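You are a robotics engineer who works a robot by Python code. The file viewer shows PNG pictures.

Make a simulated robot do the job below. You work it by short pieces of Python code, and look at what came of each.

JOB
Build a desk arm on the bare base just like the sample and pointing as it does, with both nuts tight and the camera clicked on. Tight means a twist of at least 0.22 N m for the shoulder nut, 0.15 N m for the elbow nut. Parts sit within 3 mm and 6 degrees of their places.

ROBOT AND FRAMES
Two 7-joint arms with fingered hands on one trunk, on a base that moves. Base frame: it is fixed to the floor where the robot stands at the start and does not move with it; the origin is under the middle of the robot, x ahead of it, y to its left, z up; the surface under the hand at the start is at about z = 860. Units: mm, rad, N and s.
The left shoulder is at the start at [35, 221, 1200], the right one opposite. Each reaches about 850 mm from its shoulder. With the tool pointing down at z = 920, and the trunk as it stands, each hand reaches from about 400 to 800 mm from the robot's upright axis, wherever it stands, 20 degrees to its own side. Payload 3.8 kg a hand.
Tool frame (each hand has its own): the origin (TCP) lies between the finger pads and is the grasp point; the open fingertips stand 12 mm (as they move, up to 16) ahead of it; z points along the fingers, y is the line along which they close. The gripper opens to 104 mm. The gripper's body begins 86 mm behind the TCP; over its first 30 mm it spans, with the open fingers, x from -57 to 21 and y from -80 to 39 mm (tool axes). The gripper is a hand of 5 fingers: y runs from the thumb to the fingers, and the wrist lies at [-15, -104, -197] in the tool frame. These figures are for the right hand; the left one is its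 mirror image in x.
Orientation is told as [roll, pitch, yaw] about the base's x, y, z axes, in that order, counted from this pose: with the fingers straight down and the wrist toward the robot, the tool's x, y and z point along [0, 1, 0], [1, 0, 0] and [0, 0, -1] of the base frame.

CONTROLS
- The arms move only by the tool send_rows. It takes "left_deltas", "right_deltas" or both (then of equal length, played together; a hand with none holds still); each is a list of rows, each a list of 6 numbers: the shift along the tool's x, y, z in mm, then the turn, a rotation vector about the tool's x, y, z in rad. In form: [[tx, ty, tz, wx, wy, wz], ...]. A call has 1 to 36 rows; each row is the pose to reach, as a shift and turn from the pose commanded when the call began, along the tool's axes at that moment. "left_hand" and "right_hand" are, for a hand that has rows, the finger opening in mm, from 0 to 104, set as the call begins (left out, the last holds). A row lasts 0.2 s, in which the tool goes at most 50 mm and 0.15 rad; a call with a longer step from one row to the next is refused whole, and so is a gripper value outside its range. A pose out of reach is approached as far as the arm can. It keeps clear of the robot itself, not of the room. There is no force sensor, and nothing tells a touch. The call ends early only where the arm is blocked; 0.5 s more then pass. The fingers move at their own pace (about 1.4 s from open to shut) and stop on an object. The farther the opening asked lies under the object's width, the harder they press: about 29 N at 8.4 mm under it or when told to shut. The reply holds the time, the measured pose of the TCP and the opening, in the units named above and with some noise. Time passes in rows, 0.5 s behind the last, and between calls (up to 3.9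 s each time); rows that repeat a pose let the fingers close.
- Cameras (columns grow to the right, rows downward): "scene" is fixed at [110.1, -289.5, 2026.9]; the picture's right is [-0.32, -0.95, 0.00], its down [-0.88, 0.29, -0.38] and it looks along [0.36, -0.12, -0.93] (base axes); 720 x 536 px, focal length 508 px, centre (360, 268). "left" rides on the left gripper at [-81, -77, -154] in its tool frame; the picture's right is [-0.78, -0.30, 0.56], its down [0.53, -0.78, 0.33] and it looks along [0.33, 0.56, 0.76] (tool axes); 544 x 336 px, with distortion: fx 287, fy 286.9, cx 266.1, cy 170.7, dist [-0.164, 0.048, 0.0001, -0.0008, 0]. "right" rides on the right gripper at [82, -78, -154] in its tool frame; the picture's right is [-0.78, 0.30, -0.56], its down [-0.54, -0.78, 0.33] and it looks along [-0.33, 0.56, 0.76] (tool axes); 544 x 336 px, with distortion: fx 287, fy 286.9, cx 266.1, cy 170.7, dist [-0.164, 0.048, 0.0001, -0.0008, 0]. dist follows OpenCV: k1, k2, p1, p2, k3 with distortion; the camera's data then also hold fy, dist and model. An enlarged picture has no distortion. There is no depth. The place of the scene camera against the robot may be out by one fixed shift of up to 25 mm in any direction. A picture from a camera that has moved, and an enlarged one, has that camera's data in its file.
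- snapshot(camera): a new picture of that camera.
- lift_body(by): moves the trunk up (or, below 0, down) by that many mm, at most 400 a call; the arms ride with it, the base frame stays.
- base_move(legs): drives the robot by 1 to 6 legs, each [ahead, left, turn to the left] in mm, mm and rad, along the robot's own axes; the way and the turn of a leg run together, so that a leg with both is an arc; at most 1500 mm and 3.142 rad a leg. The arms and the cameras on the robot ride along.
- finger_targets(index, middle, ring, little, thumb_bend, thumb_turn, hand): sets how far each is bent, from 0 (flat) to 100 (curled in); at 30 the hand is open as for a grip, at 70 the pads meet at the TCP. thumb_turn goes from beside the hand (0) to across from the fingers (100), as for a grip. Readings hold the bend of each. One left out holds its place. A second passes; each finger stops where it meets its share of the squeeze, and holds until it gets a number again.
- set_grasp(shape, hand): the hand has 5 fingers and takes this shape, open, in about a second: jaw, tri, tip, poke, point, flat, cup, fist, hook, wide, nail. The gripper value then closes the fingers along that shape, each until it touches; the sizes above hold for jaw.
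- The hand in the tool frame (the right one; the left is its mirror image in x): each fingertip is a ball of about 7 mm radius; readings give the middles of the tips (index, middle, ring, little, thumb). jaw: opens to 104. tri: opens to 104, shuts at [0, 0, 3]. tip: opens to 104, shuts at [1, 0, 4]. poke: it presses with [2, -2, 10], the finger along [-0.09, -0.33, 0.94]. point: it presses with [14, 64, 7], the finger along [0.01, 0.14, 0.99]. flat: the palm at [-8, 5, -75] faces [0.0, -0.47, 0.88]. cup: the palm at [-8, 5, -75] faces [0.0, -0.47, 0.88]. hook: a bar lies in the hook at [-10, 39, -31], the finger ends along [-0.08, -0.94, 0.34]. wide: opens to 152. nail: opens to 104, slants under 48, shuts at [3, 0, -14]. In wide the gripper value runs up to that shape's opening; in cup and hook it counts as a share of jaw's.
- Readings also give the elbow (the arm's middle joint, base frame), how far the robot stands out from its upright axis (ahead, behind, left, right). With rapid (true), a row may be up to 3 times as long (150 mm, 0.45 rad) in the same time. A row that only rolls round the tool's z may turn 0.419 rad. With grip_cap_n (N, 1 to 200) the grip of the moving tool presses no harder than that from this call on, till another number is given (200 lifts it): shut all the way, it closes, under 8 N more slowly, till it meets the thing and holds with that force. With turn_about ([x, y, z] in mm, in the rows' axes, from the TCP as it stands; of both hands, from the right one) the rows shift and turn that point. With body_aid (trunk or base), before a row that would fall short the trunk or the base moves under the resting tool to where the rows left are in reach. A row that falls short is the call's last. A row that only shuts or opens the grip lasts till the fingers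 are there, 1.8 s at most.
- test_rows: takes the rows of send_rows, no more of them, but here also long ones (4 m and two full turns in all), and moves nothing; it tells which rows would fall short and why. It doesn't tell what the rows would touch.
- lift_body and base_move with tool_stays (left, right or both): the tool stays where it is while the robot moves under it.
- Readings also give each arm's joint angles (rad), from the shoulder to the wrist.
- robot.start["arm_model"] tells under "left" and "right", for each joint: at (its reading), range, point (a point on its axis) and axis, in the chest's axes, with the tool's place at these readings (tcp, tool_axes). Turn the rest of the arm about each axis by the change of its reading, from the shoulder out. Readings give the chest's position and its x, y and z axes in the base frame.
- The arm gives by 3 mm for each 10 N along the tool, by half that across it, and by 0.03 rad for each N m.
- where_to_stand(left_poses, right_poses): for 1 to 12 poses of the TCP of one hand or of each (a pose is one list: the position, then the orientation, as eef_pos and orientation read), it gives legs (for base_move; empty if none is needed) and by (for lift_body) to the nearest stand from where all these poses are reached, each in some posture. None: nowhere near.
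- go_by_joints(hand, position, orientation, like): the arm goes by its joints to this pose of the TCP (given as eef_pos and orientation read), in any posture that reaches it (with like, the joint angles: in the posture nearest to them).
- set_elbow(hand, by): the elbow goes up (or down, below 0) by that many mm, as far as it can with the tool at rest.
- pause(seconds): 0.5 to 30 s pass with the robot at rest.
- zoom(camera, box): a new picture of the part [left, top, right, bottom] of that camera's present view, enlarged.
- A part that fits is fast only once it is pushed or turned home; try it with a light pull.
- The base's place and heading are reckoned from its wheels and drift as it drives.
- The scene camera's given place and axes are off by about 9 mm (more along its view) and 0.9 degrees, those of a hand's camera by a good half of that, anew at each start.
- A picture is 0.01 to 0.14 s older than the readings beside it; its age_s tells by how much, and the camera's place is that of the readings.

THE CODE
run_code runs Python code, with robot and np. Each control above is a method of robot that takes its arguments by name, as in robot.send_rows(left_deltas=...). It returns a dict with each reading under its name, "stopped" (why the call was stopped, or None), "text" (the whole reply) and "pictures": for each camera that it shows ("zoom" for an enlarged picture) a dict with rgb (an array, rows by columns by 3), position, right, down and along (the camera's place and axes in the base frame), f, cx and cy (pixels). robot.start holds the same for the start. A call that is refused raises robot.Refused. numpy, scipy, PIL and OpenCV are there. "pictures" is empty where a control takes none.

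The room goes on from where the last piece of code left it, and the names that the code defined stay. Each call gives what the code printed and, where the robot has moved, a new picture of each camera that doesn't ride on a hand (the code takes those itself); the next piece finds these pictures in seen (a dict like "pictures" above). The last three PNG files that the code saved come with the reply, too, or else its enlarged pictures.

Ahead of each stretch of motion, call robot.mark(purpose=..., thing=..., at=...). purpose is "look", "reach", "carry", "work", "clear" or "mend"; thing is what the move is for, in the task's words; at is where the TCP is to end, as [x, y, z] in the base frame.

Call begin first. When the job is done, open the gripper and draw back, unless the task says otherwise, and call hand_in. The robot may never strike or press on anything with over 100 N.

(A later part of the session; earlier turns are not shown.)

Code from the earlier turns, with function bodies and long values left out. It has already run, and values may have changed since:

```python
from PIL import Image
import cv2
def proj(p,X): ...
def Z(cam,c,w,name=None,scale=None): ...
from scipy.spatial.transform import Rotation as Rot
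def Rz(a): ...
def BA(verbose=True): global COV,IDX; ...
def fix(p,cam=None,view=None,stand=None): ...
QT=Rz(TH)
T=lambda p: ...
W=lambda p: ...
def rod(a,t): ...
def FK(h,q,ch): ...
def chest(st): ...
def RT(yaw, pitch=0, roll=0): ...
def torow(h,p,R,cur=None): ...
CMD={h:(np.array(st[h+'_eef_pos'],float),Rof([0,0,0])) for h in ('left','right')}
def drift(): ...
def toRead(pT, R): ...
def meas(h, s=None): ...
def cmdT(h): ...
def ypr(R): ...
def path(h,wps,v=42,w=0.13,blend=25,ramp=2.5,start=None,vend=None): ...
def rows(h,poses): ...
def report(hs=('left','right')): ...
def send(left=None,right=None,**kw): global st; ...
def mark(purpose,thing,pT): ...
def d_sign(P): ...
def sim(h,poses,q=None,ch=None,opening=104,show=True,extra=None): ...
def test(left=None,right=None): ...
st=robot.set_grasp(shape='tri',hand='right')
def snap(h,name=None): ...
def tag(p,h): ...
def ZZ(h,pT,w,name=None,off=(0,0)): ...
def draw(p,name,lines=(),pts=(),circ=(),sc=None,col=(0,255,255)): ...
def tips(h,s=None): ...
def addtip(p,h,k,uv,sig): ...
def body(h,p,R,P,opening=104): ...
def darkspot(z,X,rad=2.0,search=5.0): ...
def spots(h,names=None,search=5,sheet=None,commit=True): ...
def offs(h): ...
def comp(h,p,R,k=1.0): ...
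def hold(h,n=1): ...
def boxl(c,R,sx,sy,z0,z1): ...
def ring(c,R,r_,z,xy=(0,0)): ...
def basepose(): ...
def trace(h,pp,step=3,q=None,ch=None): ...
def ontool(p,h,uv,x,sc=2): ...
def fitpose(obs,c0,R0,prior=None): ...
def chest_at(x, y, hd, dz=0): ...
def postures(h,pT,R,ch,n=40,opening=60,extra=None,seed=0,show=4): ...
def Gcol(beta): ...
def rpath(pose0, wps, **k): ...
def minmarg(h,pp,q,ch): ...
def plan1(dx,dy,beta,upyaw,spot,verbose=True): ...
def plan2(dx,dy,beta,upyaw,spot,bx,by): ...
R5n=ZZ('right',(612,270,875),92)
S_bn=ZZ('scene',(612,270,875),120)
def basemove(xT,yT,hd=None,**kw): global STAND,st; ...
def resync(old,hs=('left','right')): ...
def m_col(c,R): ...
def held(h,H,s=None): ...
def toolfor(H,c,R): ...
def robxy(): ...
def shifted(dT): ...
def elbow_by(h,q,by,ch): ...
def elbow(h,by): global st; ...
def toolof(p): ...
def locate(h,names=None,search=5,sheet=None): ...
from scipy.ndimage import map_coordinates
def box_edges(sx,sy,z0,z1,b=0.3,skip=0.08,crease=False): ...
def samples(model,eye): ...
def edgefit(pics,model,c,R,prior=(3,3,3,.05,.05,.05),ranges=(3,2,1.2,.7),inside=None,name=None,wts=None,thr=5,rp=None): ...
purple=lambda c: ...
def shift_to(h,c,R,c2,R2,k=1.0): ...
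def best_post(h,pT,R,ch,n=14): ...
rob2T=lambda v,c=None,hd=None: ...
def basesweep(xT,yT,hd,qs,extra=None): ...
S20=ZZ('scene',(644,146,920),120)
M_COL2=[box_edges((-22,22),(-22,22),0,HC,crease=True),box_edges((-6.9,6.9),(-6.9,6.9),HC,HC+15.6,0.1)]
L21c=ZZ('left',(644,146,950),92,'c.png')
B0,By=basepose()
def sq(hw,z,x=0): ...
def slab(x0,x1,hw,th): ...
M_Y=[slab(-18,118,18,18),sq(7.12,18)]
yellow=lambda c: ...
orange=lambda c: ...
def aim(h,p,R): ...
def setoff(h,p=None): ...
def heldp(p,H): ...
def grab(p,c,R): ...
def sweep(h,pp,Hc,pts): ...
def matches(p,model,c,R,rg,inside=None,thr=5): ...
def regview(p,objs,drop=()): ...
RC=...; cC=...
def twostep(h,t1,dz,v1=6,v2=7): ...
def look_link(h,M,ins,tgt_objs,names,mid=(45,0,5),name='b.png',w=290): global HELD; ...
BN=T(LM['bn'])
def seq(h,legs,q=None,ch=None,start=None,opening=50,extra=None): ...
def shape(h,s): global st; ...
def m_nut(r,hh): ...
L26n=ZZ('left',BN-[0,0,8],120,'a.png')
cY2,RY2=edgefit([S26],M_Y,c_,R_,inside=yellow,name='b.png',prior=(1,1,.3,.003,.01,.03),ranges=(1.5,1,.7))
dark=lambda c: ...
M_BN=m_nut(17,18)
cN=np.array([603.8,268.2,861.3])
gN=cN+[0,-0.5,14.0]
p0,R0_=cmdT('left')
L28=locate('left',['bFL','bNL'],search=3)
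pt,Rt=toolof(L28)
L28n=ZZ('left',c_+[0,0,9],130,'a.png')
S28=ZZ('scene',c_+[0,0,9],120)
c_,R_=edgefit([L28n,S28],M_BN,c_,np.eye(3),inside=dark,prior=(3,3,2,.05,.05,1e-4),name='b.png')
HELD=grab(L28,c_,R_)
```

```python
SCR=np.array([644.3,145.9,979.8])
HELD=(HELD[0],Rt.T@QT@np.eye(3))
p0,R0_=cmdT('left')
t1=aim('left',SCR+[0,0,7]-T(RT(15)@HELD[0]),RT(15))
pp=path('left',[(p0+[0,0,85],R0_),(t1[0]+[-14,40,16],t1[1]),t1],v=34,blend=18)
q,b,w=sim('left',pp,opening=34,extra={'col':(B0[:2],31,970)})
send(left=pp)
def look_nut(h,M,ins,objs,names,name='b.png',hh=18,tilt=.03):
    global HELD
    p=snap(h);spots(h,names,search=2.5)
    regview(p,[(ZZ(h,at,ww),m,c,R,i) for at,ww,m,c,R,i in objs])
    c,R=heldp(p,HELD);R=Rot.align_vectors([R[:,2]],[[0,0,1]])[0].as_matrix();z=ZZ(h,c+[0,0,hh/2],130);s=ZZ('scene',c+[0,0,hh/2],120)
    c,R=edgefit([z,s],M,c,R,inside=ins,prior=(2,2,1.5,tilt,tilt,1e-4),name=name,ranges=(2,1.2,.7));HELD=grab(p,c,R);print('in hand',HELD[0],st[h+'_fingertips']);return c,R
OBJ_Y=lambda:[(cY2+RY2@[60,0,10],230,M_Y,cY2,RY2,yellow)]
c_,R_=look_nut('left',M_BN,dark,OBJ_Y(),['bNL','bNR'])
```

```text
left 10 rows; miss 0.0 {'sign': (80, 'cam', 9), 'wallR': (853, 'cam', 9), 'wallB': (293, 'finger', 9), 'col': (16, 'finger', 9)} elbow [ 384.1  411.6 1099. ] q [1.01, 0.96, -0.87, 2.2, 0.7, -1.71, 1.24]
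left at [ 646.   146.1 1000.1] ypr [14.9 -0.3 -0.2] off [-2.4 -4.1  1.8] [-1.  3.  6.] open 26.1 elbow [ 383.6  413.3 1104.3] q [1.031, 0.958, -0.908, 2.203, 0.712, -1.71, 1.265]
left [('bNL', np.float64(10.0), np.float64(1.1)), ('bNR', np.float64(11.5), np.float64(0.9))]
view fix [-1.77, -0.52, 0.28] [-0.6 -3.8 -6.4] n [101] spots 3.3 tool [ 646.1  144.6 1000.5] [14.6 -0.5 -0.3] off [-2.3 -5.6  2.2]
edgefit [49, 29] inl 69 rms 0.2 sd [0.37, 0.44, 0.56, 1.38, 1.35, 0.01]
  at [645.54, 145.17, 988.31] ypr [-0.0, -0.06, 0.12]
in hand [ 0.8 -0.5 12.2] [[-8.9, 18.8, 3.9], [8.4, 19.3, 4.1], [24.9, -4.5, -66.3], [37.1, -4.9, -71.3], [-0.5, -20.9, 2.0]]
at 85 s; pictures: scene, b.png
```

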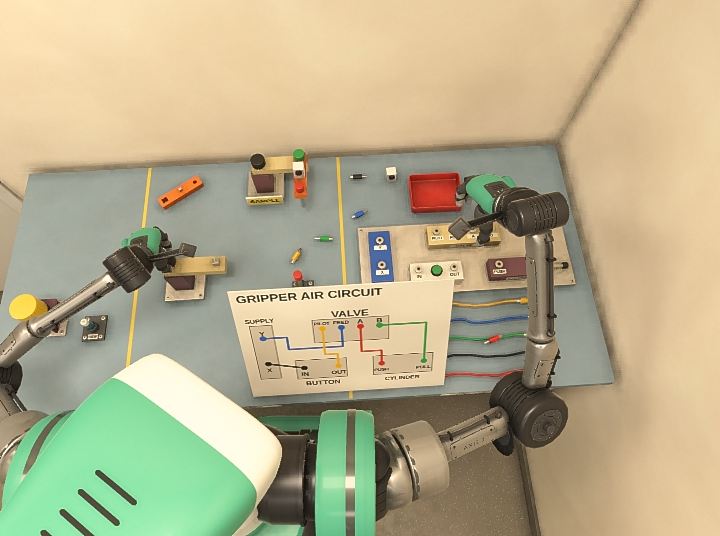

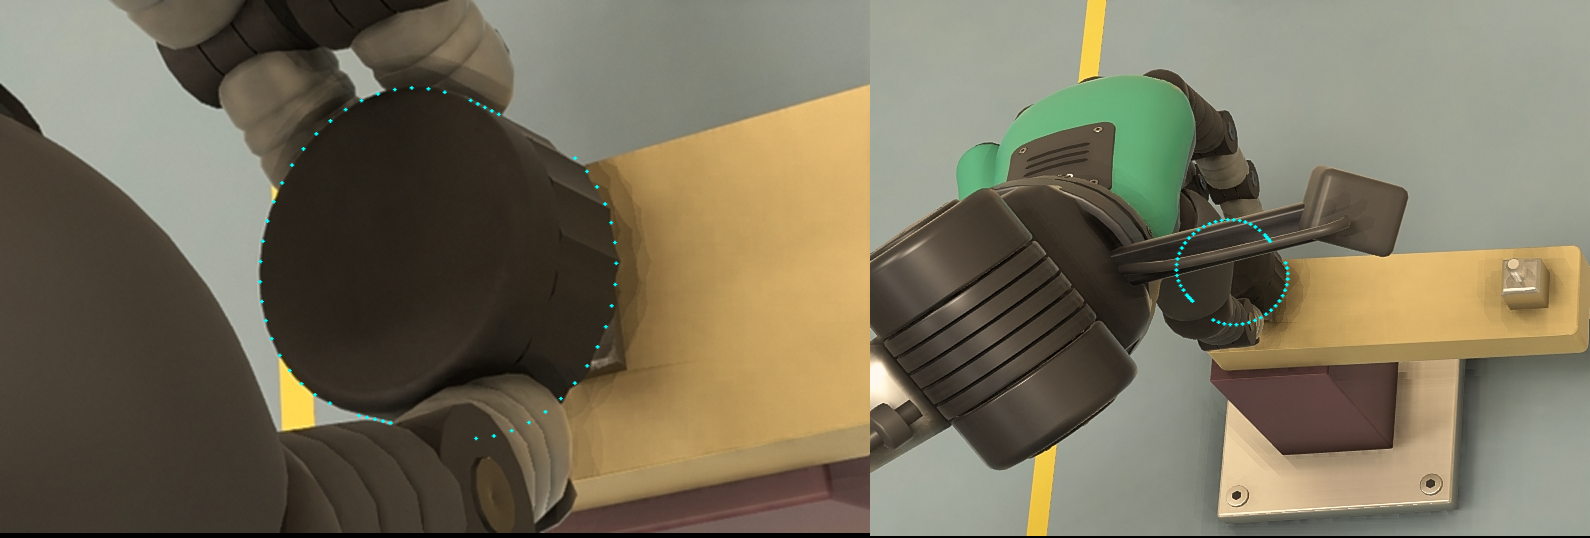

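```python
mark('work','shoulder nut',(644,146,986))
t1=shift_to('left',c_,np.eye(3),(644.3,145.7,984),np.eye(3))
send(left=twostep('left',t1,9,v1=5,v2=3.5))
c_,R_=look_nut('left',M_BN,dark,OBJ_Y(),['bNL','bNR'])
```

```text
left at [646.2 146.1 985.4] ypr [14.8 -0.3 -0.3] off [-1.  -4.6  0.4] [-2.  1.  5.] open 23.6 elbow [ 380.6  411.9 1097.8] q [1.004, 0.963, -0.923, 2.203, 0.681, -1.684, 1.276]
left [('bNL', np.float64(10.0), np.float64(1.2)), ('bNR', np.float64(11.4), np.float64(1.4))]
view fix [-0.32, 0.78, 1.09] [-0.8 -6.4 -1.8] n [81] spots 1.5 tool [645.5 144.9 986.2] [14.8 -0.7 -0.4] off [-1.7 -5.9  1.2]
edgefit [40, 27] inl 62 rms 0.2 sd [0.37, 0.39, 0.54, 1.37, 1.36, 0.01]
  at [644.3, 145.74, 973.58] ypr [-0.0, -0.12, 0.33]
in hand [ 1.2 -1.1 12.6] [[-7.9, 17.6, 3.5], [8.4, 19.3, 4.1], [24.9, -4.5, -66.3], [37.1, -4.9, -71.3], [0.3, -21.7, 3.7]]
at 87 s; pictures: scene, b.png
```

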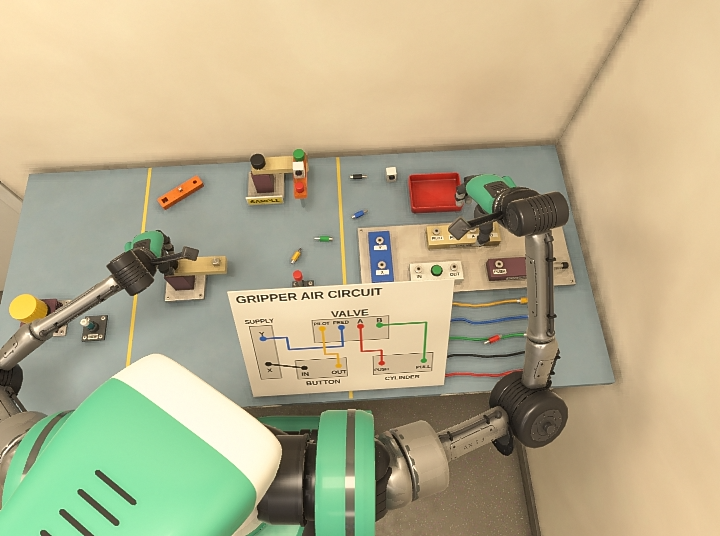

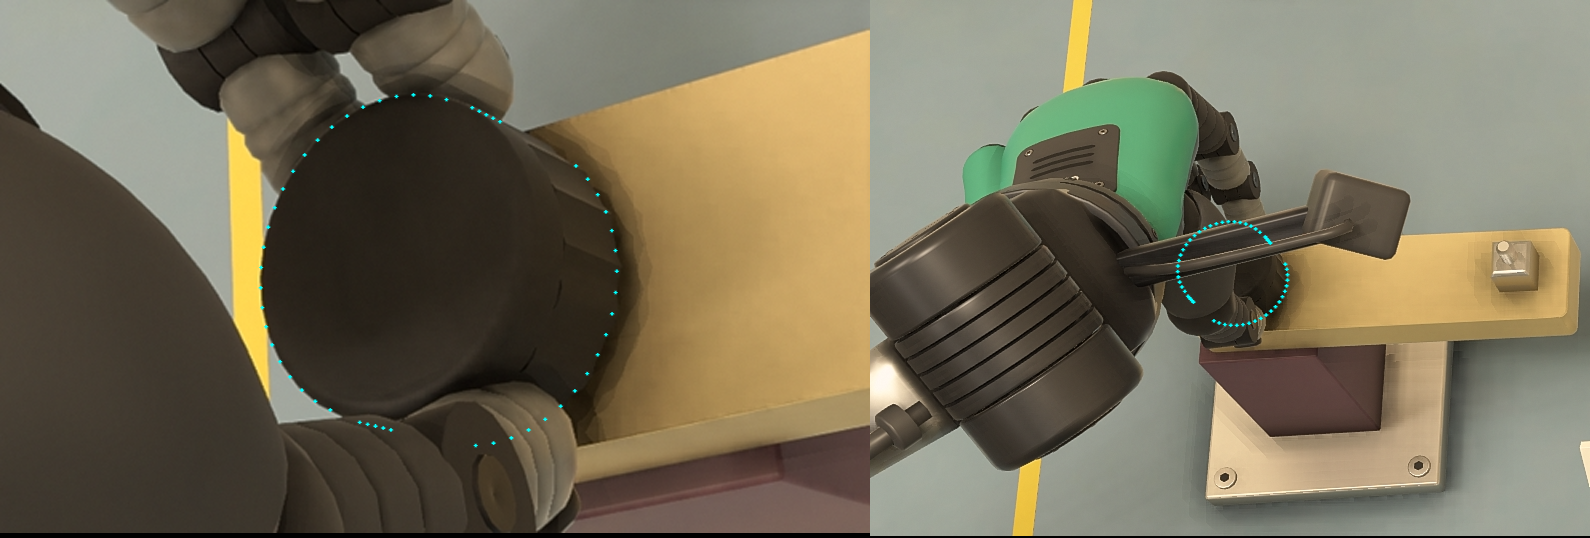

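```python
p0,R0_=cmdT('left')
send(left=path('left',[(p0-[0,0,3.5],R0_)],v=2,ramp=1))
c_,R_=look_nut('left',M_BN,dark,OBJ_Y(),['bNL','bNR'])
```

```text
left at [645.5 147.9 985.1] ypr [14.9 -0.5 -0.3] off [-1.7 -2.9  3.6] [-2. -2.  6.] open 23.6 elbow [ 380.5  413.7 1100.3] q [1.0, 0.967, -0.922, 2.204, 0.679, -1.679, 1.276]
left [('bNL', np.float64(10.0), np.float64(0.7)), ('bNR', np.float64(11.3), np.float64(0.8))]
view fix [-1.07, 0.35, 0.86] [-0.4 -4.1 -1.7] n [81] spots 2.7 tool [645.5 145.  985.7] [14.8 -0.7 -0.4] off [-1.7 -5.7  4.2]
edgefit [42, 26] inl 58 rms 0.19 sd [0.36, 0.43, 0.56, 1.38, 1.37, 0.01]
  at [644.67, 146.37, 972.81] ypr [-0.0, -0.07, 0.27]
in hand [ 1.6 -0.6 12.9] [[-7.9, 17.6, 3.5], [8.4, 19.3, 4.1], [24.9, -4.5, -66.3], [37.1, -4.9, -71.3], [0.3, -21.7, 3.7]]
at 88 s; pictures: scene, b.png
```

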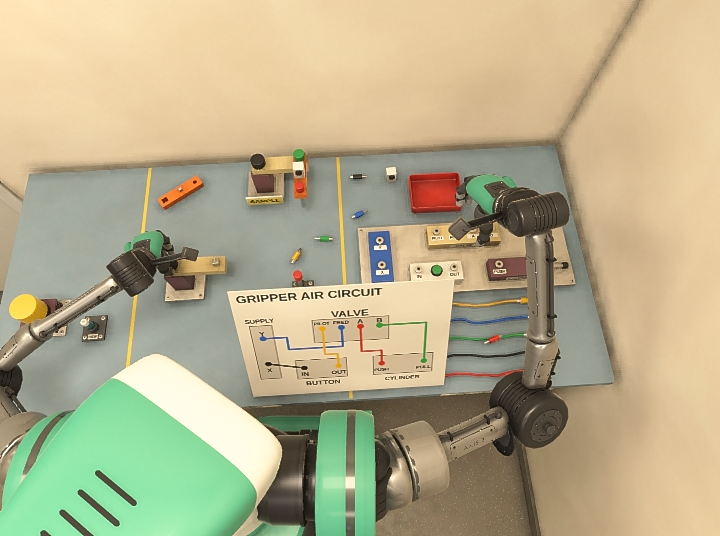

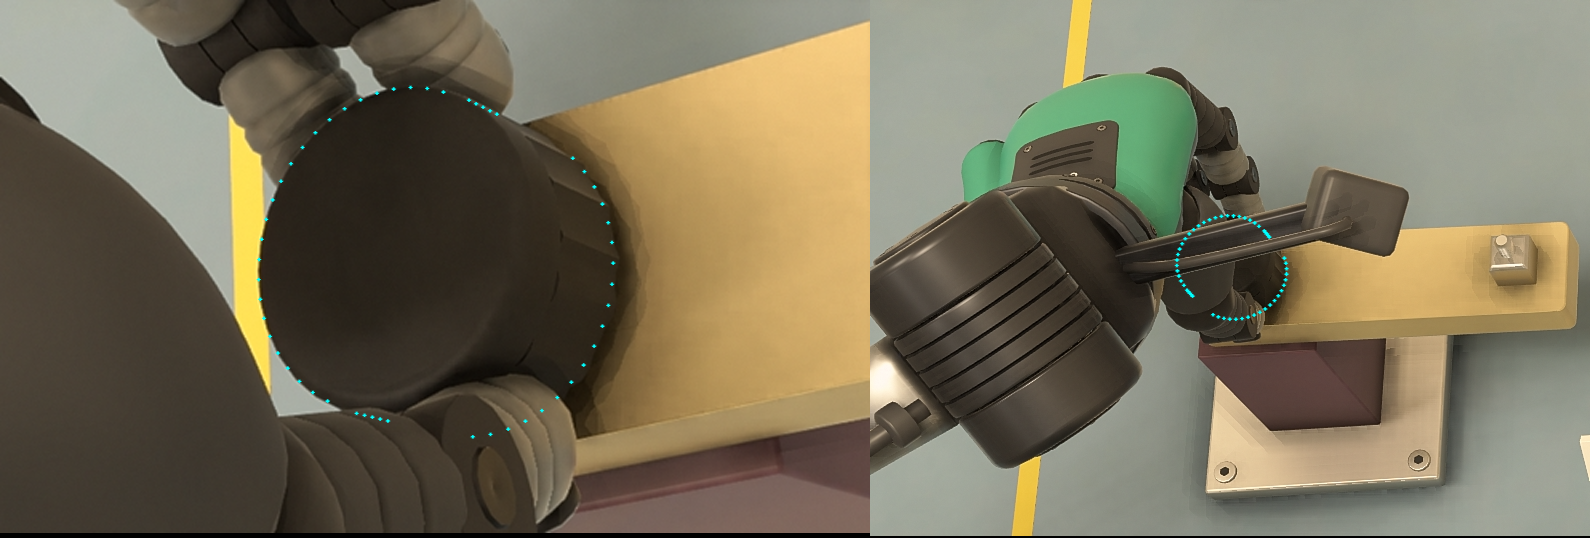

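```python
def turnpath(h,axis_tool,deg,dz=0,w=0.14,ramp=1.5,start=None):
    p0,R0=start or CMD[h];c=p0+R0@np.array([*axis_tool[:2],0]);th=np.radians(deg);n=int(np.ceil(abs(th)/w+ramp))
    tt=np.linspace(0,n,n*20+1);vel=np.minimum(1,np.minimum(tt,n-tt)/ramp+1e-9);f=np.cumsum(vel);f=((f-f[0])/(f[-1]-f[0]))[20::20]
    return [(c+Rz(th*x)@(p0-c)+[0,0,dz*x],Rz(th*x)@R0) for x in f]
NUTPICS=[]
def nutshot(h,at,w=110):
    z=ZZ(h,at,w);NUTPICS.append(z);return z
def sheet(ps,name,sc=1):
    ims=[cv2.resize(np.clip((p['rgb']/255.)**0.6*255,0,255).astype(np.uint8),None,fx=sc*333/p['rgb'].shape[0],fy=sc*333/p['rgb'].shape[0]) for p in ps];Hh=min(i.shape[0] for i in ims)
    Image.fromarray(np.hstack([i[:Hh] for i in ims])).save(name)
n0=tag(Z('left',(283,235),110),'left')
pp=turnpath('left',(1.2,-0.8),-140,dz=-0.2)
q,b,w=sim('left',pp,opening=34);test(left=pp)
send(left=pp)
print(st['left_fingertips'],st.get("left joints allow a turn about the tool's z of"))
n1=tag(Z('left',(283,235),110),'left');sheet([n0,n1],'a.png',1.3)
L30=snap('left','c.png');S30=ZZ('scene',(644,146,980),120)
c_,R_=edgefit([S30],M_BN,np.array([644.3,145.8,972.5]),np.eye(3),inside=dark,prior=(.15,.15,3,.002,.002,1e-4),name='b.png',ranges=(2,1.2,.7))
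```

```text
left 19 rows; miss 0.0 {'sign': (74, 'cam', 1), 'wallR': (856, 'cam', 0), 'wallB': (219, 'wrist', 18)} elbow [ 428.5  370.1 1112.8] q [1.19, 0.77, -0.92, 1.41, 1.86, -1.81, -1.49]
every row is in reach
left at [645.2 145.9 983.6] ypr [-125.1   -0.9   -0.1] off [ 0.6 -5.8  2.3] [-7.  2.  7.] open 24.9 elbow [ 426.9  373.4 1111.3] q [1.187, 0.775, -0.909, 1.428, 1.866, -1.803, -1.468]
[[-9.0, 18.2, 3.7], [8.4, 18.9, 2.5], [24.9, -4.5, -66.3], [37.1, -4.9, -71.3], [0.3, -21.7, 3.7]] [1.571, -4.189]
edgefit [28] inl 13 rms 0.23 sd [0.14, 0.14, 0.56, 0.11, 0.11, 0.01]
  at [644.27, 145.83, 971.21] ypr [0.0, -0.0, -0.0]
at 92 s; pictures: scene, a.png, c.png, b.png
```

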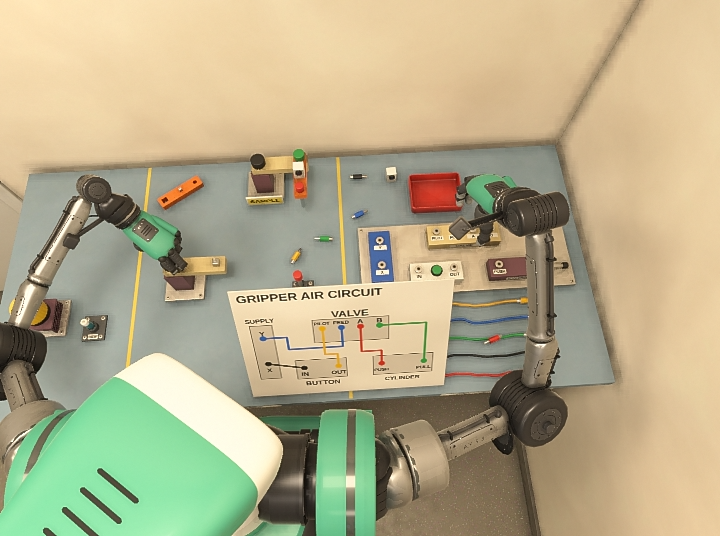

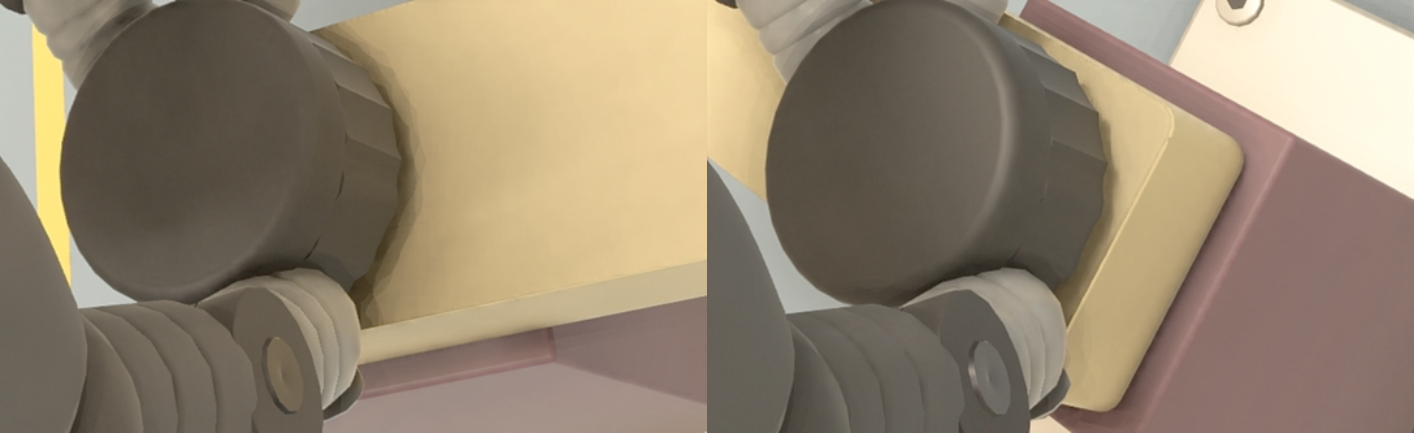

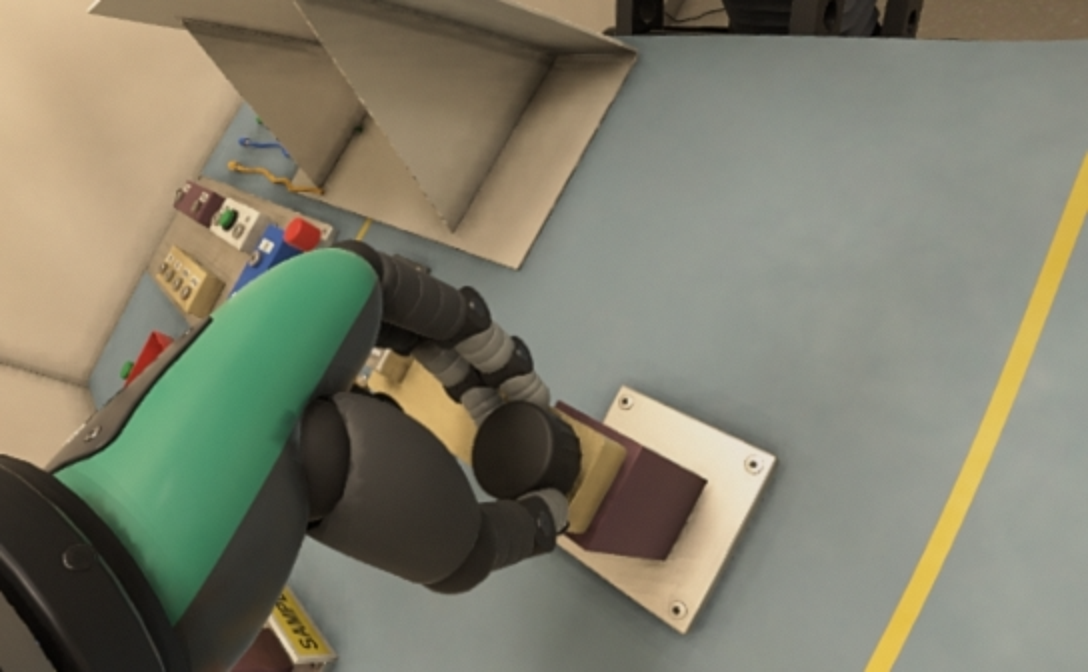

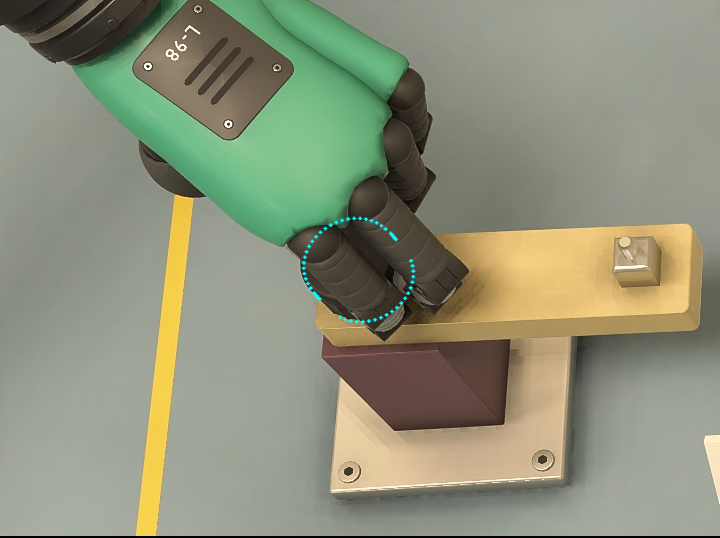

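```python
def nutheight(h,M,ins,axis,z0,names,objs=(),name=None,w=120):
    p=snap(h);spots(h,names,search=3.5)
    regview(p,[(ZZ(h,at,ww),m,c,R,i) for at,ww,m,c,R,i in objs])
    z=ZZ(h,(*axis,z0+9),w)
    c,R=edgefit([z],M,np.array([*axis,z0]),np.eye(3),inside=ins,prior=(.2,.2,3,.002,.002,1e-4),name=name,ranges=(2,1.2,.7));return c[2]
OBJ_C=lambda:[(cC+[0,0,40],200,M_COL2,cC,RC,purple)]
zN=nutheight('left',M_BN,dark,(644.3,145.8),972,['bNL','bNR','bFL'],OBJ_C(),'a.png')
q=np.array(st['left_joint angles']);s=CMD['left']
for d_ in (-30,-30,-20,80,140,30,30,30):
    pp=turnpath('left',(0,0),d_,start=s);m=minmarg('left',pp,q,chest(st));q,b,w=sim('left',pp,q=q,opening=50,show=False);s=pp[-1]
    print(round(ypr(s[1])[0]),m,round(w),b['sign'],T(FK('left',q,chest(st))[2][3]).round(),q.round(2).tolist())
```

```text
left [('bNL', np.float64(10.8), np.float64(2.3)), ('bNR', np.float64(9.2), np.float64(2.3)), ('bFL', np.float64(10.9), np.float64(2.4))]
view fix [-1.38, -0.1, -0.88] [ 7.2  3.7 -0.7] n [133] spots 2.3 tool [643.3 144.6 983.6] [-125.1   -0.8   -0.5] off [-1.3 -7.1  2.3]
edgefit [47] inl 39 rms 0.21 sd [0.13, 0.19, 0.3, 0.11, 0.11, 0.01]
  at [644.47, 145.82, 972.73] ypr [-0.0, 0.01, -0.0]
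-155 (0.05, 6) 0 (167, 'palm', 5) [ 462.  345. 1156.] [1.46, 0.68, -1.3, 1.26, 1.98, -1.96, -1.97]
175 (0.05, 6) 0 (157, 'palm', 5) [ 481.  313. 1222.] [1.78, 0.56, -1.83, 1.22, 2.11, -1.96, -2.5]
155 (0.04, 6) 0 (156, 'palm', 1) [ 484.  297. 1243.] [1.87, 0.5, -1.97, 1.28, 2.05, -1.97, -2.79]
-125 (0.04, 6) 0 (156, 'palm', 0) [ 434.  385. 1233.] [1.88, 0.85, -1.95, 1.42, 2.41, -1.45, -1.71]
15 (0.23, 3) 0 (74, 'cam', 16) [ 388.  415. 1284.] [2.25, 0.97, -2.27, 2.21, 1.02, -1.2, 1.67]
45 (0.3, 3) 0 (73, 'wrist', 5) [ 429.  369. 1296.] [2.18, 0.76, -2.19, 2.09, 1.2, -1.5, 2.14]
75 (0.29, 6) 0 (65, 'wrist', 2) [ 457.  328. 1291.] [2.1, 0.6, -2.13, 1.88, 1.45, -1.72, 2.52]
105 (0.13, 7) 0 (71, 'wrist', 0) [ 474.  302. 1278.] [2.02, 0.51, -2.09, 1.63, 1.7, -1.86, 2.87]
at 92 s; pictures: a.png
```

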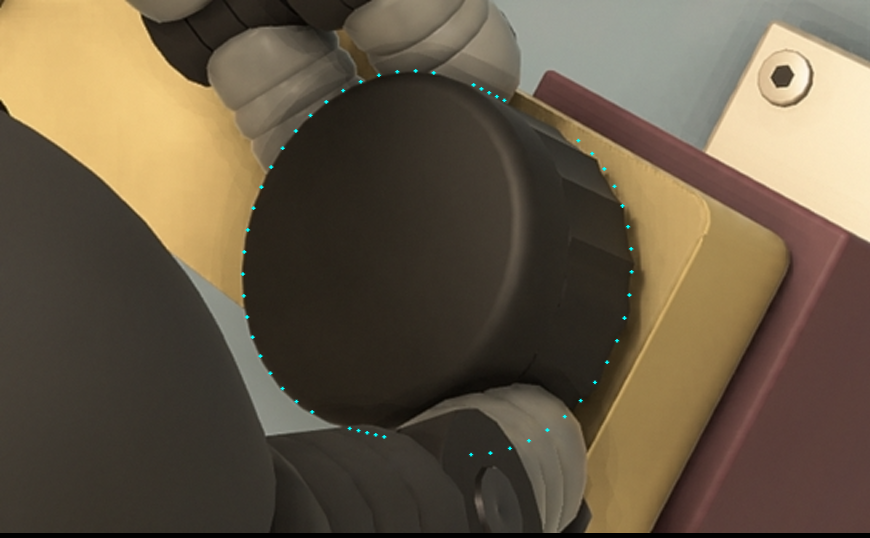

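```python
np.set_printoptions(precision=4);BA();np.set_printoptions(precision=1);B0,By=basepose();print(B0,By)
cC,RC=edgefit([S20,L21c],M_COL2,cC,RC,inside=purple,ranges=(1.5,1,.7),prior=(1,1,.5,.003,.003,.02))
zN=nutheight('left',M_BN,dark,(cC+RC@[0,0,100])[:2],972,['bNL','bNR','bFL'],OBJ_C())
def rollrows(h,deg,w=0.36,ramp=1.5,start=None):
    """pure roll about the tool's own z; deg as a change of yaw seen from above"""
    p0,R0=start or CMD[h];th=-np.radians(deg);n=int(np.ceil(abs(th)/w+ramp))
    tt=np.linspace(0,n,n*20+1);vel=np.minimum(1,np.minimum(tt,n-tt)/ramp+1e-9);f=np.cumsum(vel);f=((f-f[0])/(f[-1]-f[0]))[20::20]
    return [(p0,R0@Rz(th*x)) for x in f]
p0,R0_=cmdT('left');print(p0,ypr(R0_))
s=toRead(np.array([644.3+1.9,145.8+6.0,985.3-0.6]),RT(ypr(R0_)[0]));print(T(s[0]-CMD['left'][0]))
pp=[s,s]+rollrows('left',200,start=s)
q,b,w=sim('left',pp,opening=48);test(left=pp)
```

```text
rms 0.44 bad []
('c', 'scene') [ 1.4122 10.4573 21.7501  0.0097 -0.0011  0.007 ] +- [1.4683 1.7311 0.7028 0.0015 0.0011 0.0007]
('c', 'left') [ 1.3478 -1.219  -6.7207  0.0057  0.0088 -0.0095] +- [0.4224 0.3994 0.4597 0.0013 0.0013 0.001 ]
('c', 'right') [ 7.3252 -2.9311 -4.0675  0.0159 -0.0008 -0.0083] +- [0.3971 0.3946 0.4671 0.0011 0.0011 0.0009]
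('s', 1) [ 1.4906 -1.3452  0.0027] +- [0.6368 0.6338 0.0008]
('s', 2) [-2.8611 -2.4733  0.0057] +- [0.6186 0.951  0.0012]
('s', 3) [-2.2099 -0.694  -0.0009] +- [0.4851 0.6496 0.0009]
[644.9 146.  872.5] 0.5017571859573735
edgefit [181, 151] inl 320 rms 0.2 sd [0.09, 0.11, 0.15, 0.09, 0.08, 0.16]
  at [644.5, 145.99, 871.67] ypr [0.16, 0.11, 0.15]
left [('bNL', np.float64(10.7), np.float64(0.1)), ('bNR', np.float64(9.2), np.float64(0.0)), ('bFL', np.float64(10.8), np.float64(0.0))]
view fix [-0.29, 0.18, -1.33] [ 0.2  3.9 -0.3] n [133] spots 3.7 tool [643.9 145.  983.3] [-125.1   -1.1   -0.2] off [-0.3 -6.8  2. ]
edgefit [44] inl 39 rms 0.17 sd [0.12, 0.19, 0.29, 0.11, 0.11, 0.01]
  at [644.81, 145.75, 971.86] ypr [-0.0, 0.01, -0.0]
[644.2 151.8 981.3] [-125.5   -0.4   -0.2]
[ 2.  -0.   3.4]
left 14 rows; miss 0.0 {'sign': (71, 'wrist', 12), 'wallR': (828, 'wrist', 13), 'wallB': (219, 'wrist', 0)} elbow [ 459.7  348.5 1222.7] q [1.79, 0.71, -1.76, 1.87, 1.24, -1.96, 2.45]
left hand would fall short: row 13, 14 (row 13: joint 6, 7 at its end (1 is at the shoulder); short by 1.0 mm and 1.187 rad; another posture of the arm reaches the last pose; with body_aid the robot looks for a place from which the rows are in reach)
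at 92 s; pictures: scene, 488_zoom.png, 490_zoom.png, 492_zoom.png
```

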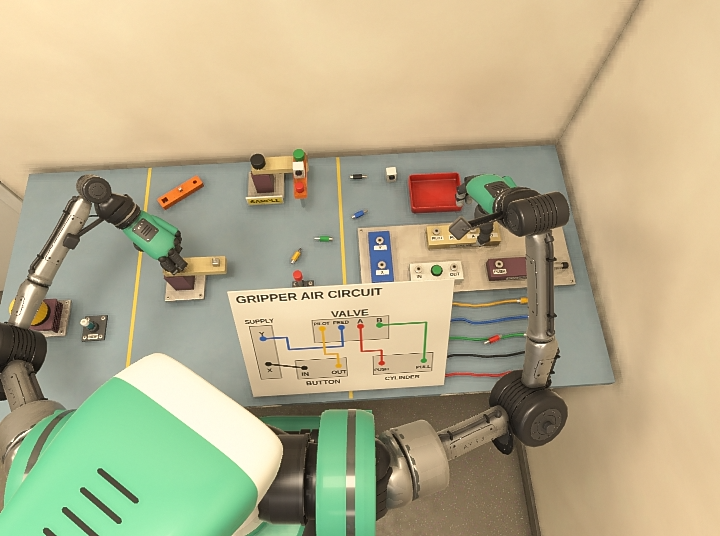

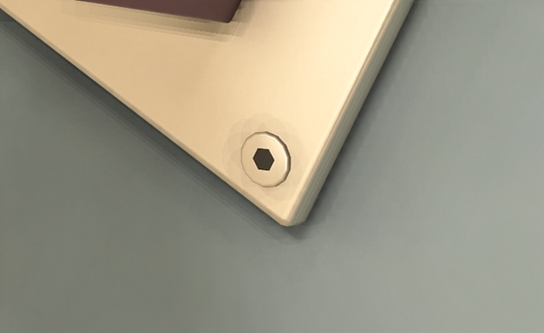

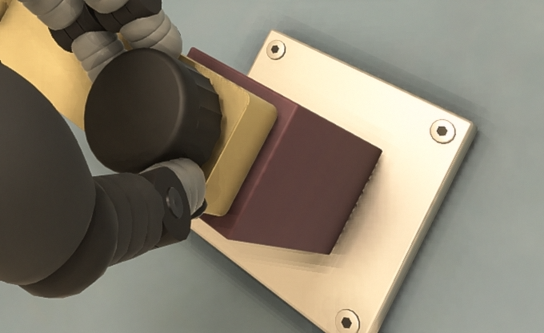

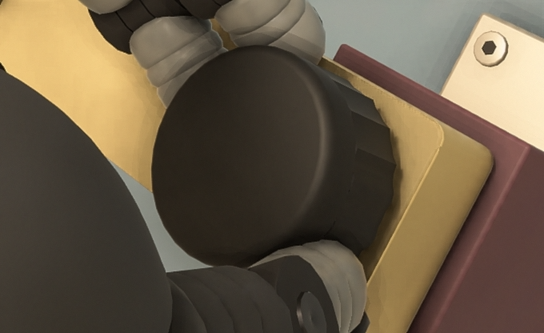

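```python
def rows(h,poses):
    out=[];prev=np.zeros(3)
    for p,R in poses:
        r_=np.array(torow(h,p,R,CMD[h]));v=r_[3:];n=np.linalg.norm(v)
        if n>1e-6:
            alt=v*(1-2*np.pi/n)
            if np.linalg.norm(alt-prev)<np.linalg.norm(v-prev): v=alt
        prev=v;out.append([float(x) for x in (*r_[:3],*v)])
    return out
pp=[s,s]+rollrows('left',170,start=s,w=.33)
q,b,w=sim('left',pp,opening=48);test(left=pp)
send(left=pp,left_hand=48)
AX=np.array([644.7,145.8])
zN=nutheight('left',M_BN,dark,AX,972,['bNL','bNR'],OBJ_Y(),'a.png')
print(st['left_fingertips'])
```

```text
left 13 rows; miss 0.0 {'sign': (75, 'cam', 9), 'wallR': (840, 'cam', 12), 'wallB': (219, 'wrist', 0)} elbow [ 424.7  384.7 1131.5] q [1.3, 0.85, -1.23, 2.08, 0.76, -1.97, 1.82]
every row is in reach
left at [645.3 148.4 985. ] ypr [44.9  0.1  0.1] off [-0.9 -3.4  0.3] [0. 1. 7.] open 47.5 elbow [ 427.2  378.2 1114.3] q [1.22, 0.817, -1.141, 2.077, 0.709, -2.016, 1.791]
left [('bNR', np.float64(11.2), np.float64(0.3))]
view fix [-1.21, -0.19, 0.35] [-5.  -0.1 -9.7] n [60] spots 9.1 tool [644.8 146.5 985.8] [44.4  0.2 -0.2] off [-1.4 -5.3  1.1]
edgefit [48] inl 48 rms 0.23 sd [0.12, 0.19, 0.32, 0.11, 0.11, 0.01]
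  at [644.41, 145.79, 973.36] ypr [-0.0, -0.02, 0.0]
[[-9.4, 31.5, 3.7], [9.2, 30.3, 4.2], [24.7, -7.4, -56.1], [35.4, -7.7, -61.3], [0.3, -32.2, 3.3]]
at 95 s; pictures: scene, a.png
```

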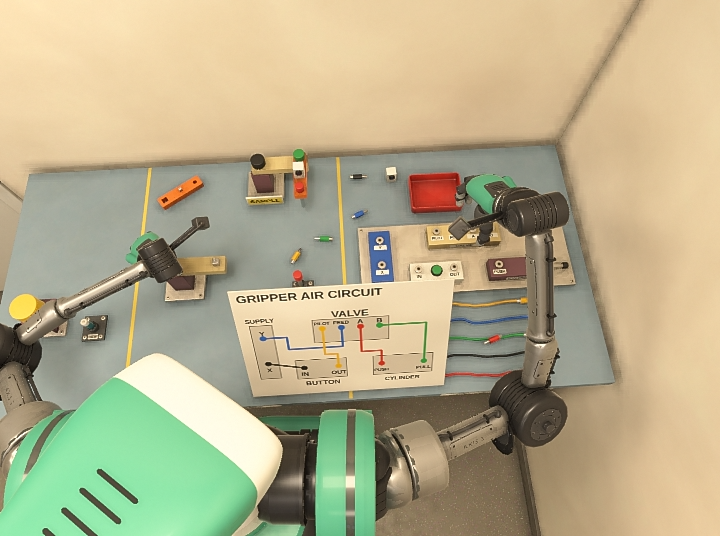

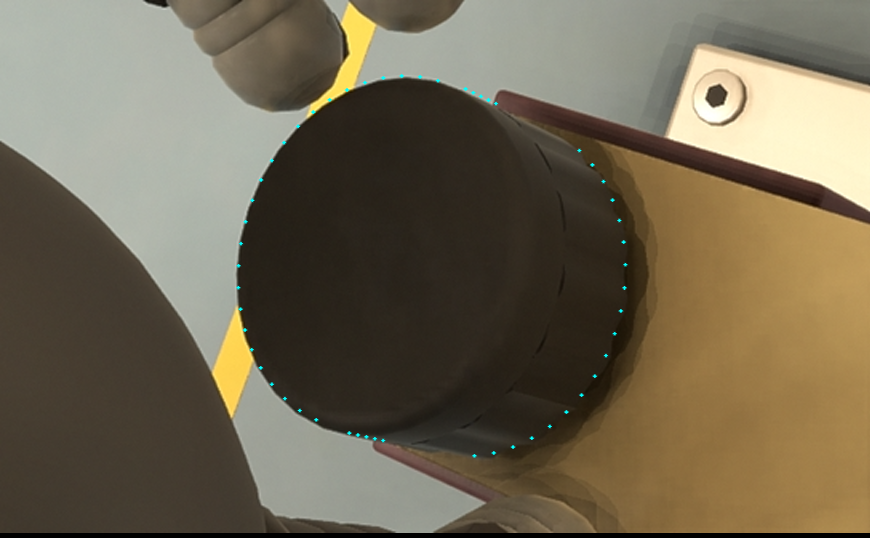

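```python
def stroke(h,deg,dz=-1.5,cap=16,nhold=4,w=0.25,dxy=(0,0)):
    p0,R0=CMD[h];a=(p0+W((*dxy,0)),R0);s=(a[0]+[0,0,dz],R0)
    pp=[a]*(nhold-1)+[s]+rollrows(h,deg,start=s,w=w)
    q,b,w_=sim(h,pp,opening=34,show=False);assert w_<2 and b['sign'][0]>15,(w_,b)
    send(**{h:pp,h+'_hand':0},grip_cap_n=cap);print(st[h+'_fingertips'])
n0=tag(Z('left',(283,235),110),'left')
stroke('left',-170,dz=-2.5,dxy=(0,-0.8))
n1=tag(Z('left',(283,235),110),'left');sheet([n0,n1],'b.png',1.3)
zN=nutheight('left',M_BN,dark,AX,972,['bNL','bNR','bFL'],OBJ_C())
```

```text
left at [645.1 145.6 983.6] ypr [-125.1   -0.5   -0.1] off [-1.1 -5.4  1.4] [-7.  6.  7.] open 25.2 elbow [ 433.4  383.8 1139.4] q [1.337, 0.829, -1.138, 1.424, 1.986, -1.709, -1.501]
[[-8.5, 19.2, 3.8], [9.5, 18.6, 4.2], [24.8, -3.9, -66.4], [37.5, -4.5, -70.3], [1.2, -21.8, 3.3]]
left [('bNL', np.float64(10.7), np.float64(0.5)), ('bNR', np.float64(9.1), np.float64(0.4)), ('bFL', np.float64(10.9), np.float64(0.5))]
view fix [-0.04, -0.48, -0.92] [-2.4  1.5  0. ] n [89] spots 3.1 tool [644.6 144.5 983.7] [-125.2   -0.6   -0.1] off [-1.6 -6.5  1.5]
edgefit [46] inl 43 rms 0.16 sd [0.11, 0.19, 0.29, 0.11, 0.11, 0.01]
  at [644.73, 145.81, 971.42] ypr [-0.0, 0.0, -0.0]
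at 100 s; pictures: scene, b.png
```

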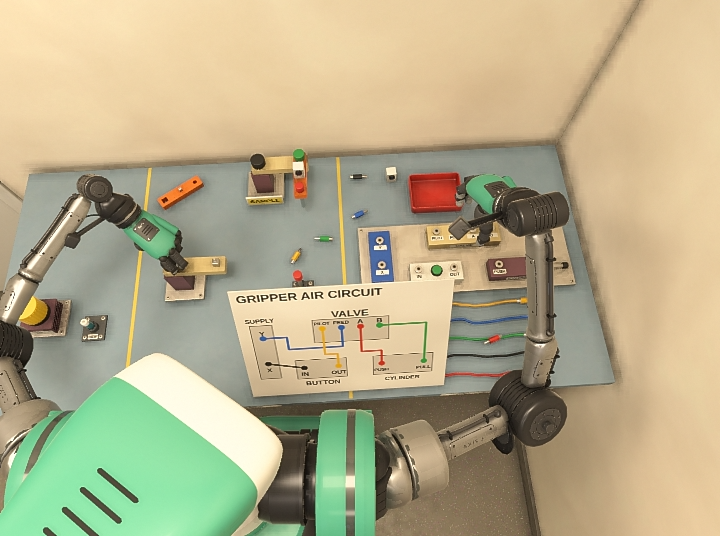

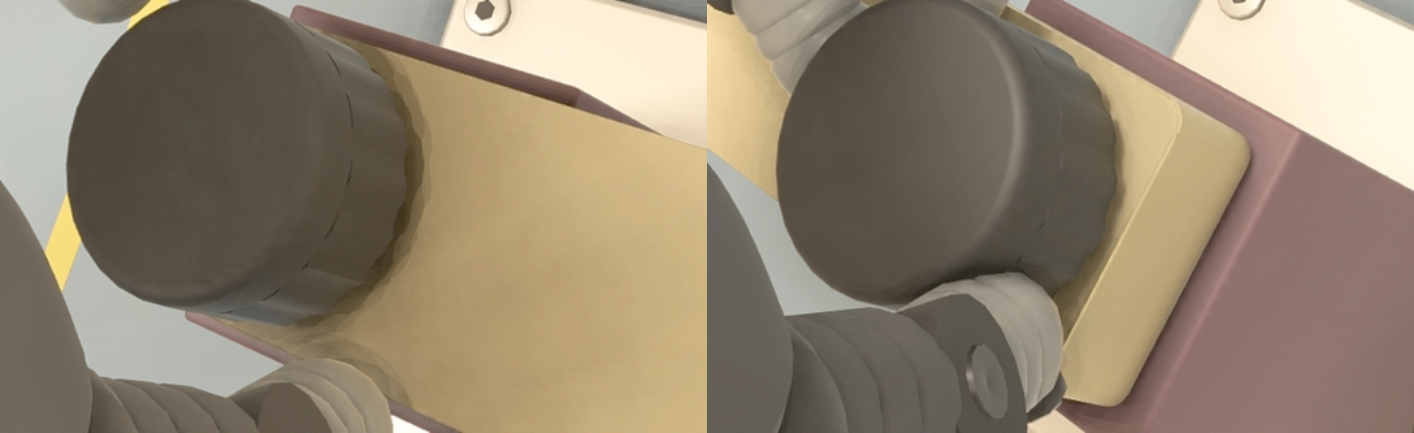

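```python
def ribs(z,axis,zb,r,Ns=None,span=55):
    f=fix(z);I=cv2.GaussianBlur(z['rgb'].astype(np.float32),(0,0),0.7);e=T(f['position'])[:2]-axis;ph=np.arctan2(e[1],e[0])
    th=ph+np.radians(np.arange(-span,span,0.75));rr=np.arange(r-2.2,r+2.2,0.04);out=[]
    for t in th:
        u=proj(f,np.stack([axis[0]+rr*np.cos(t),axis[1]+rr*np.sin(t),0*rr+zb],1)@QT.T)
        v=np.stack([map_coordinates(I[:,:,c],[u[:,1],u[:,0]],order=1,mode='nearest') for c in range(3)],1)
        g=np.gradient(np.log(v[:,0]+8));out.append((rr[g.argmax()],g.max()))
    out=np.array(out);x=th-ph;best=[]
    for N in Ns or range(10,30):
        A=np.stack([x**0,x,x**2,x**3,np.cos(N*th),np.sin(N*th)],1);w=np.ones(len(x))
        for i in range(6):
            c=np.linalg.lstsq(A*w[:,None],out[:,0]*w,rcond=None)[0];w=1/np.sqrt(1+((out[:,0]-A@c)/.15)**2)
        best.append((np.hypot(c[4],c[5]),N,np.degrees(np.arctan2(c[5],c[4]))/N))
    a_,N,p=max(best);yaw=ypr(toolof(z)[1])[0] if z['cam']!='scene' else 0
    return dict(N=N,amp=round(float(a_),2),world=round(float(p%(360/N)),1),hand=round(float((p-yaw)%(360/N)),1))
print(ribs(n0,AX,972.5,17),ribs(n1,AX,971.5,17),ribs(L26n,cN[:2],861.3,17))
Image.new('RGB',(8,8)).save('a.png')
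def back(h,deg,dz=1.5,opening=48,w=.36):
    s=(CMD[h][0]+[0,0,dz],CMD[h][1]);pp=[s,s]+rollrows(h,deg,start=s,w=w)
    q,b,w_=sim(h,pp,opening=opening,show=False);assert w_<2 and b['sign'][0]>15,(w_,b)
    send(**{h:pp,h+'_hand':opening})
def nutpic(h): return tag(Z(h,(283,235) if h=='left' else (261,235),110),h)
back('left',165,dz=1.5);n0=nutpic('left')
stroke('left',-170,dz=-1.8);n1=nutpic('left')
zN=nutheight('left',M_BN,dark,AX,971,['bNL','bNR','bFL'],OBJ_C())
print(ribs(n0,AX,971.5,17),ribs(n1,AX,zN,17));sheet([n0,n1],'b.png',1.0)
```

```text
{'N': 13, 'amp': 0.41, 'world': 13.7, 'hand': 24.8} {'N': 19, 'amp': 0.26, 'world': 12.5, 'hand': 5.1} {'N': 19, 'amp': 0.23, 'world': 15.6, 'hand': 5.6}
left at [646.2 148.3 983.2] ypr [40.1  0.2 -0.2] off [-0.  -2.7 -0.5] [-5.  1. 10.] open 47.9 elbow [ 420.6  390.8 1133.6] q [1.306, 0.876, -1.237, 2.105, 0.764, -1.911, 1.768]
left at [643.7 147.3 983. ] ypr [-130.1   -0.1   -0.2] off [-2.5 -3.7  1.1] [0. 4. 7.] open 24.1 elbow [ 438.6  375.  1141.1] q [1.354, 0.805, -1.169, 1.393, 1.986, -1.747, -1.578]
[[-9.0, 18.9, 4.4], [8.3, 19.4, 3.8], [24.7, -4.7, -66.0], [36.2, -5.0, -71.3], [1.0, -23.0, 2.9]]
left [('bNL', np.float64(10.6), np.float64(1.1)), ('bNR', np.float64(9.0), np.float64(1.0)), ('bFL', np.float64(11.0), np.float64(1.1))]
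view fix [-0.36, -0.24, -0.29] [6.7 0.5 0.9] n [87] spots 1.5 tool [644.  144.4 982.6] [-130.     0.1   -0.4] off [-2.2 -6.6  0.7]
edgefit [48] inl 37 rms 0.16 sd [0.11, 0.19, 0.29, 0.11, 0.11, 0.01]
  at [644.66, 145.78, 972.11] ypr [-0.0, -0.0, 0.0]
{'N': 13, 'amp': 0.2, 'world': 7.6, 'hand': 22.9} {'N': 10, 'amp': 0.39, 'world': 13.3, 'hand': 35.3}
at 109 s; pictures: scene, a.png, b.png
```

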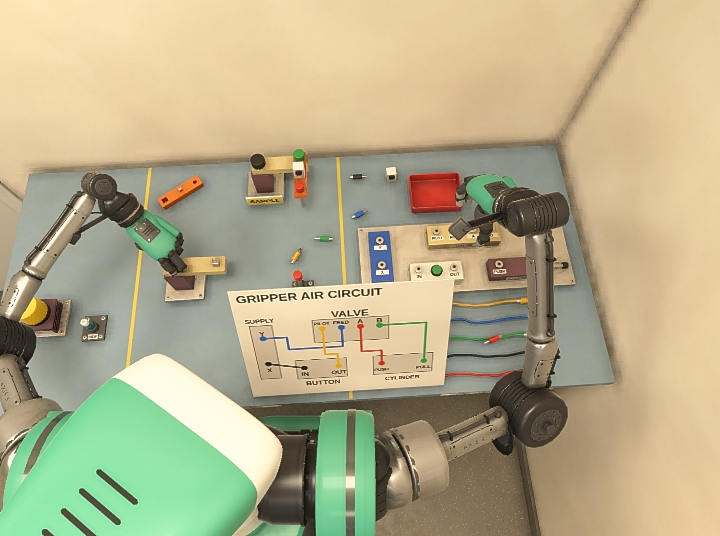

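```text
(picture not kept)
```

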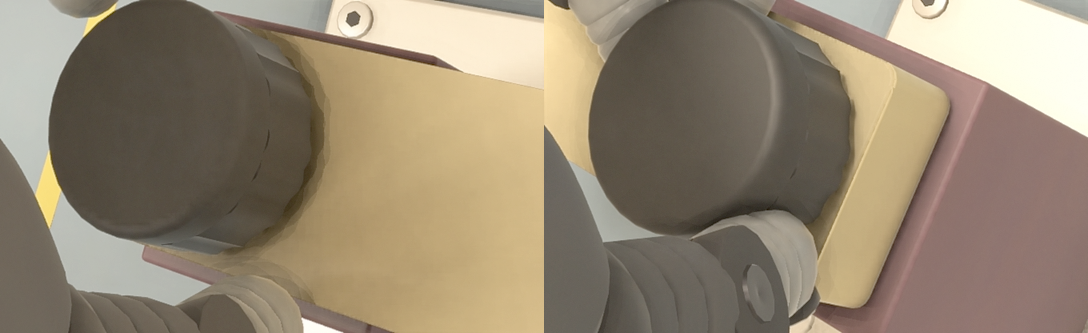

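```python
def gap(h,Mlink,insl,cl,Rl,th,Mn,insn,at=(5,0,12),w=170,name=None):
    z=ZZ(h,cl+Rl@np.array(at),w)
    c,R=edgefit([z],[Mlink[0]],cl,Rl,inside=insl,prior=(1.5,1.5,.6,.004,.004,.02),ranges=(2,1.2,.7),name='c.png' if name else None)
    top=c+R@[0,0,th]
    n,_=edgefit([z],Mn,top+[0,0,1.5],np.eye(3),inside=insn,prior=(.06,.06,3,.002,.002,1e-4),name=name,ranges=(2,1.2,.7))
    print('GAP',round(n[2]-top[2],2));return z,n
z,n=gap('left',M_Y,yellow,cY2,RY2,18,M_BN,dark,name='b.png')
print([ribs(p,n[:2],n[2],17,Ns=[N],span=40) for p in (n1,) for N in (16,18,19,20)])
```

```text
edgefit [58] inl 43 rms 0.19 sd [0.14, 0.31, 0.51, 0.2, 0.22, 0.36]
  at [644.66, 145.79, 951.74] ypr [-90.13, 0.14, 0.73]
edgefit [49] inl 40 rms 0.2 sd [0.06, 0.06, 0.21, 0.11, 0.11, 0.01]
  at [644.44, 145.75, 972.17] ypr [-0.0, 0.01, -0.0]
GAP 2.43
[{'N': 16, 'amp': 0.25, 'world': 8.7, 'hand': 3.7}, {'N': 18, 'amp': 0.3, 'world': 2.0, 'hand': 12.0}, {'N': 19, 'amp': 0.28, 'world': 7.7, 'hand': 5.1}, {'N': 20, 'amp': 0.12, 'world': 11.8, 'hand': 15.8}]
at 109 s; pictures: c.png, b.png
```

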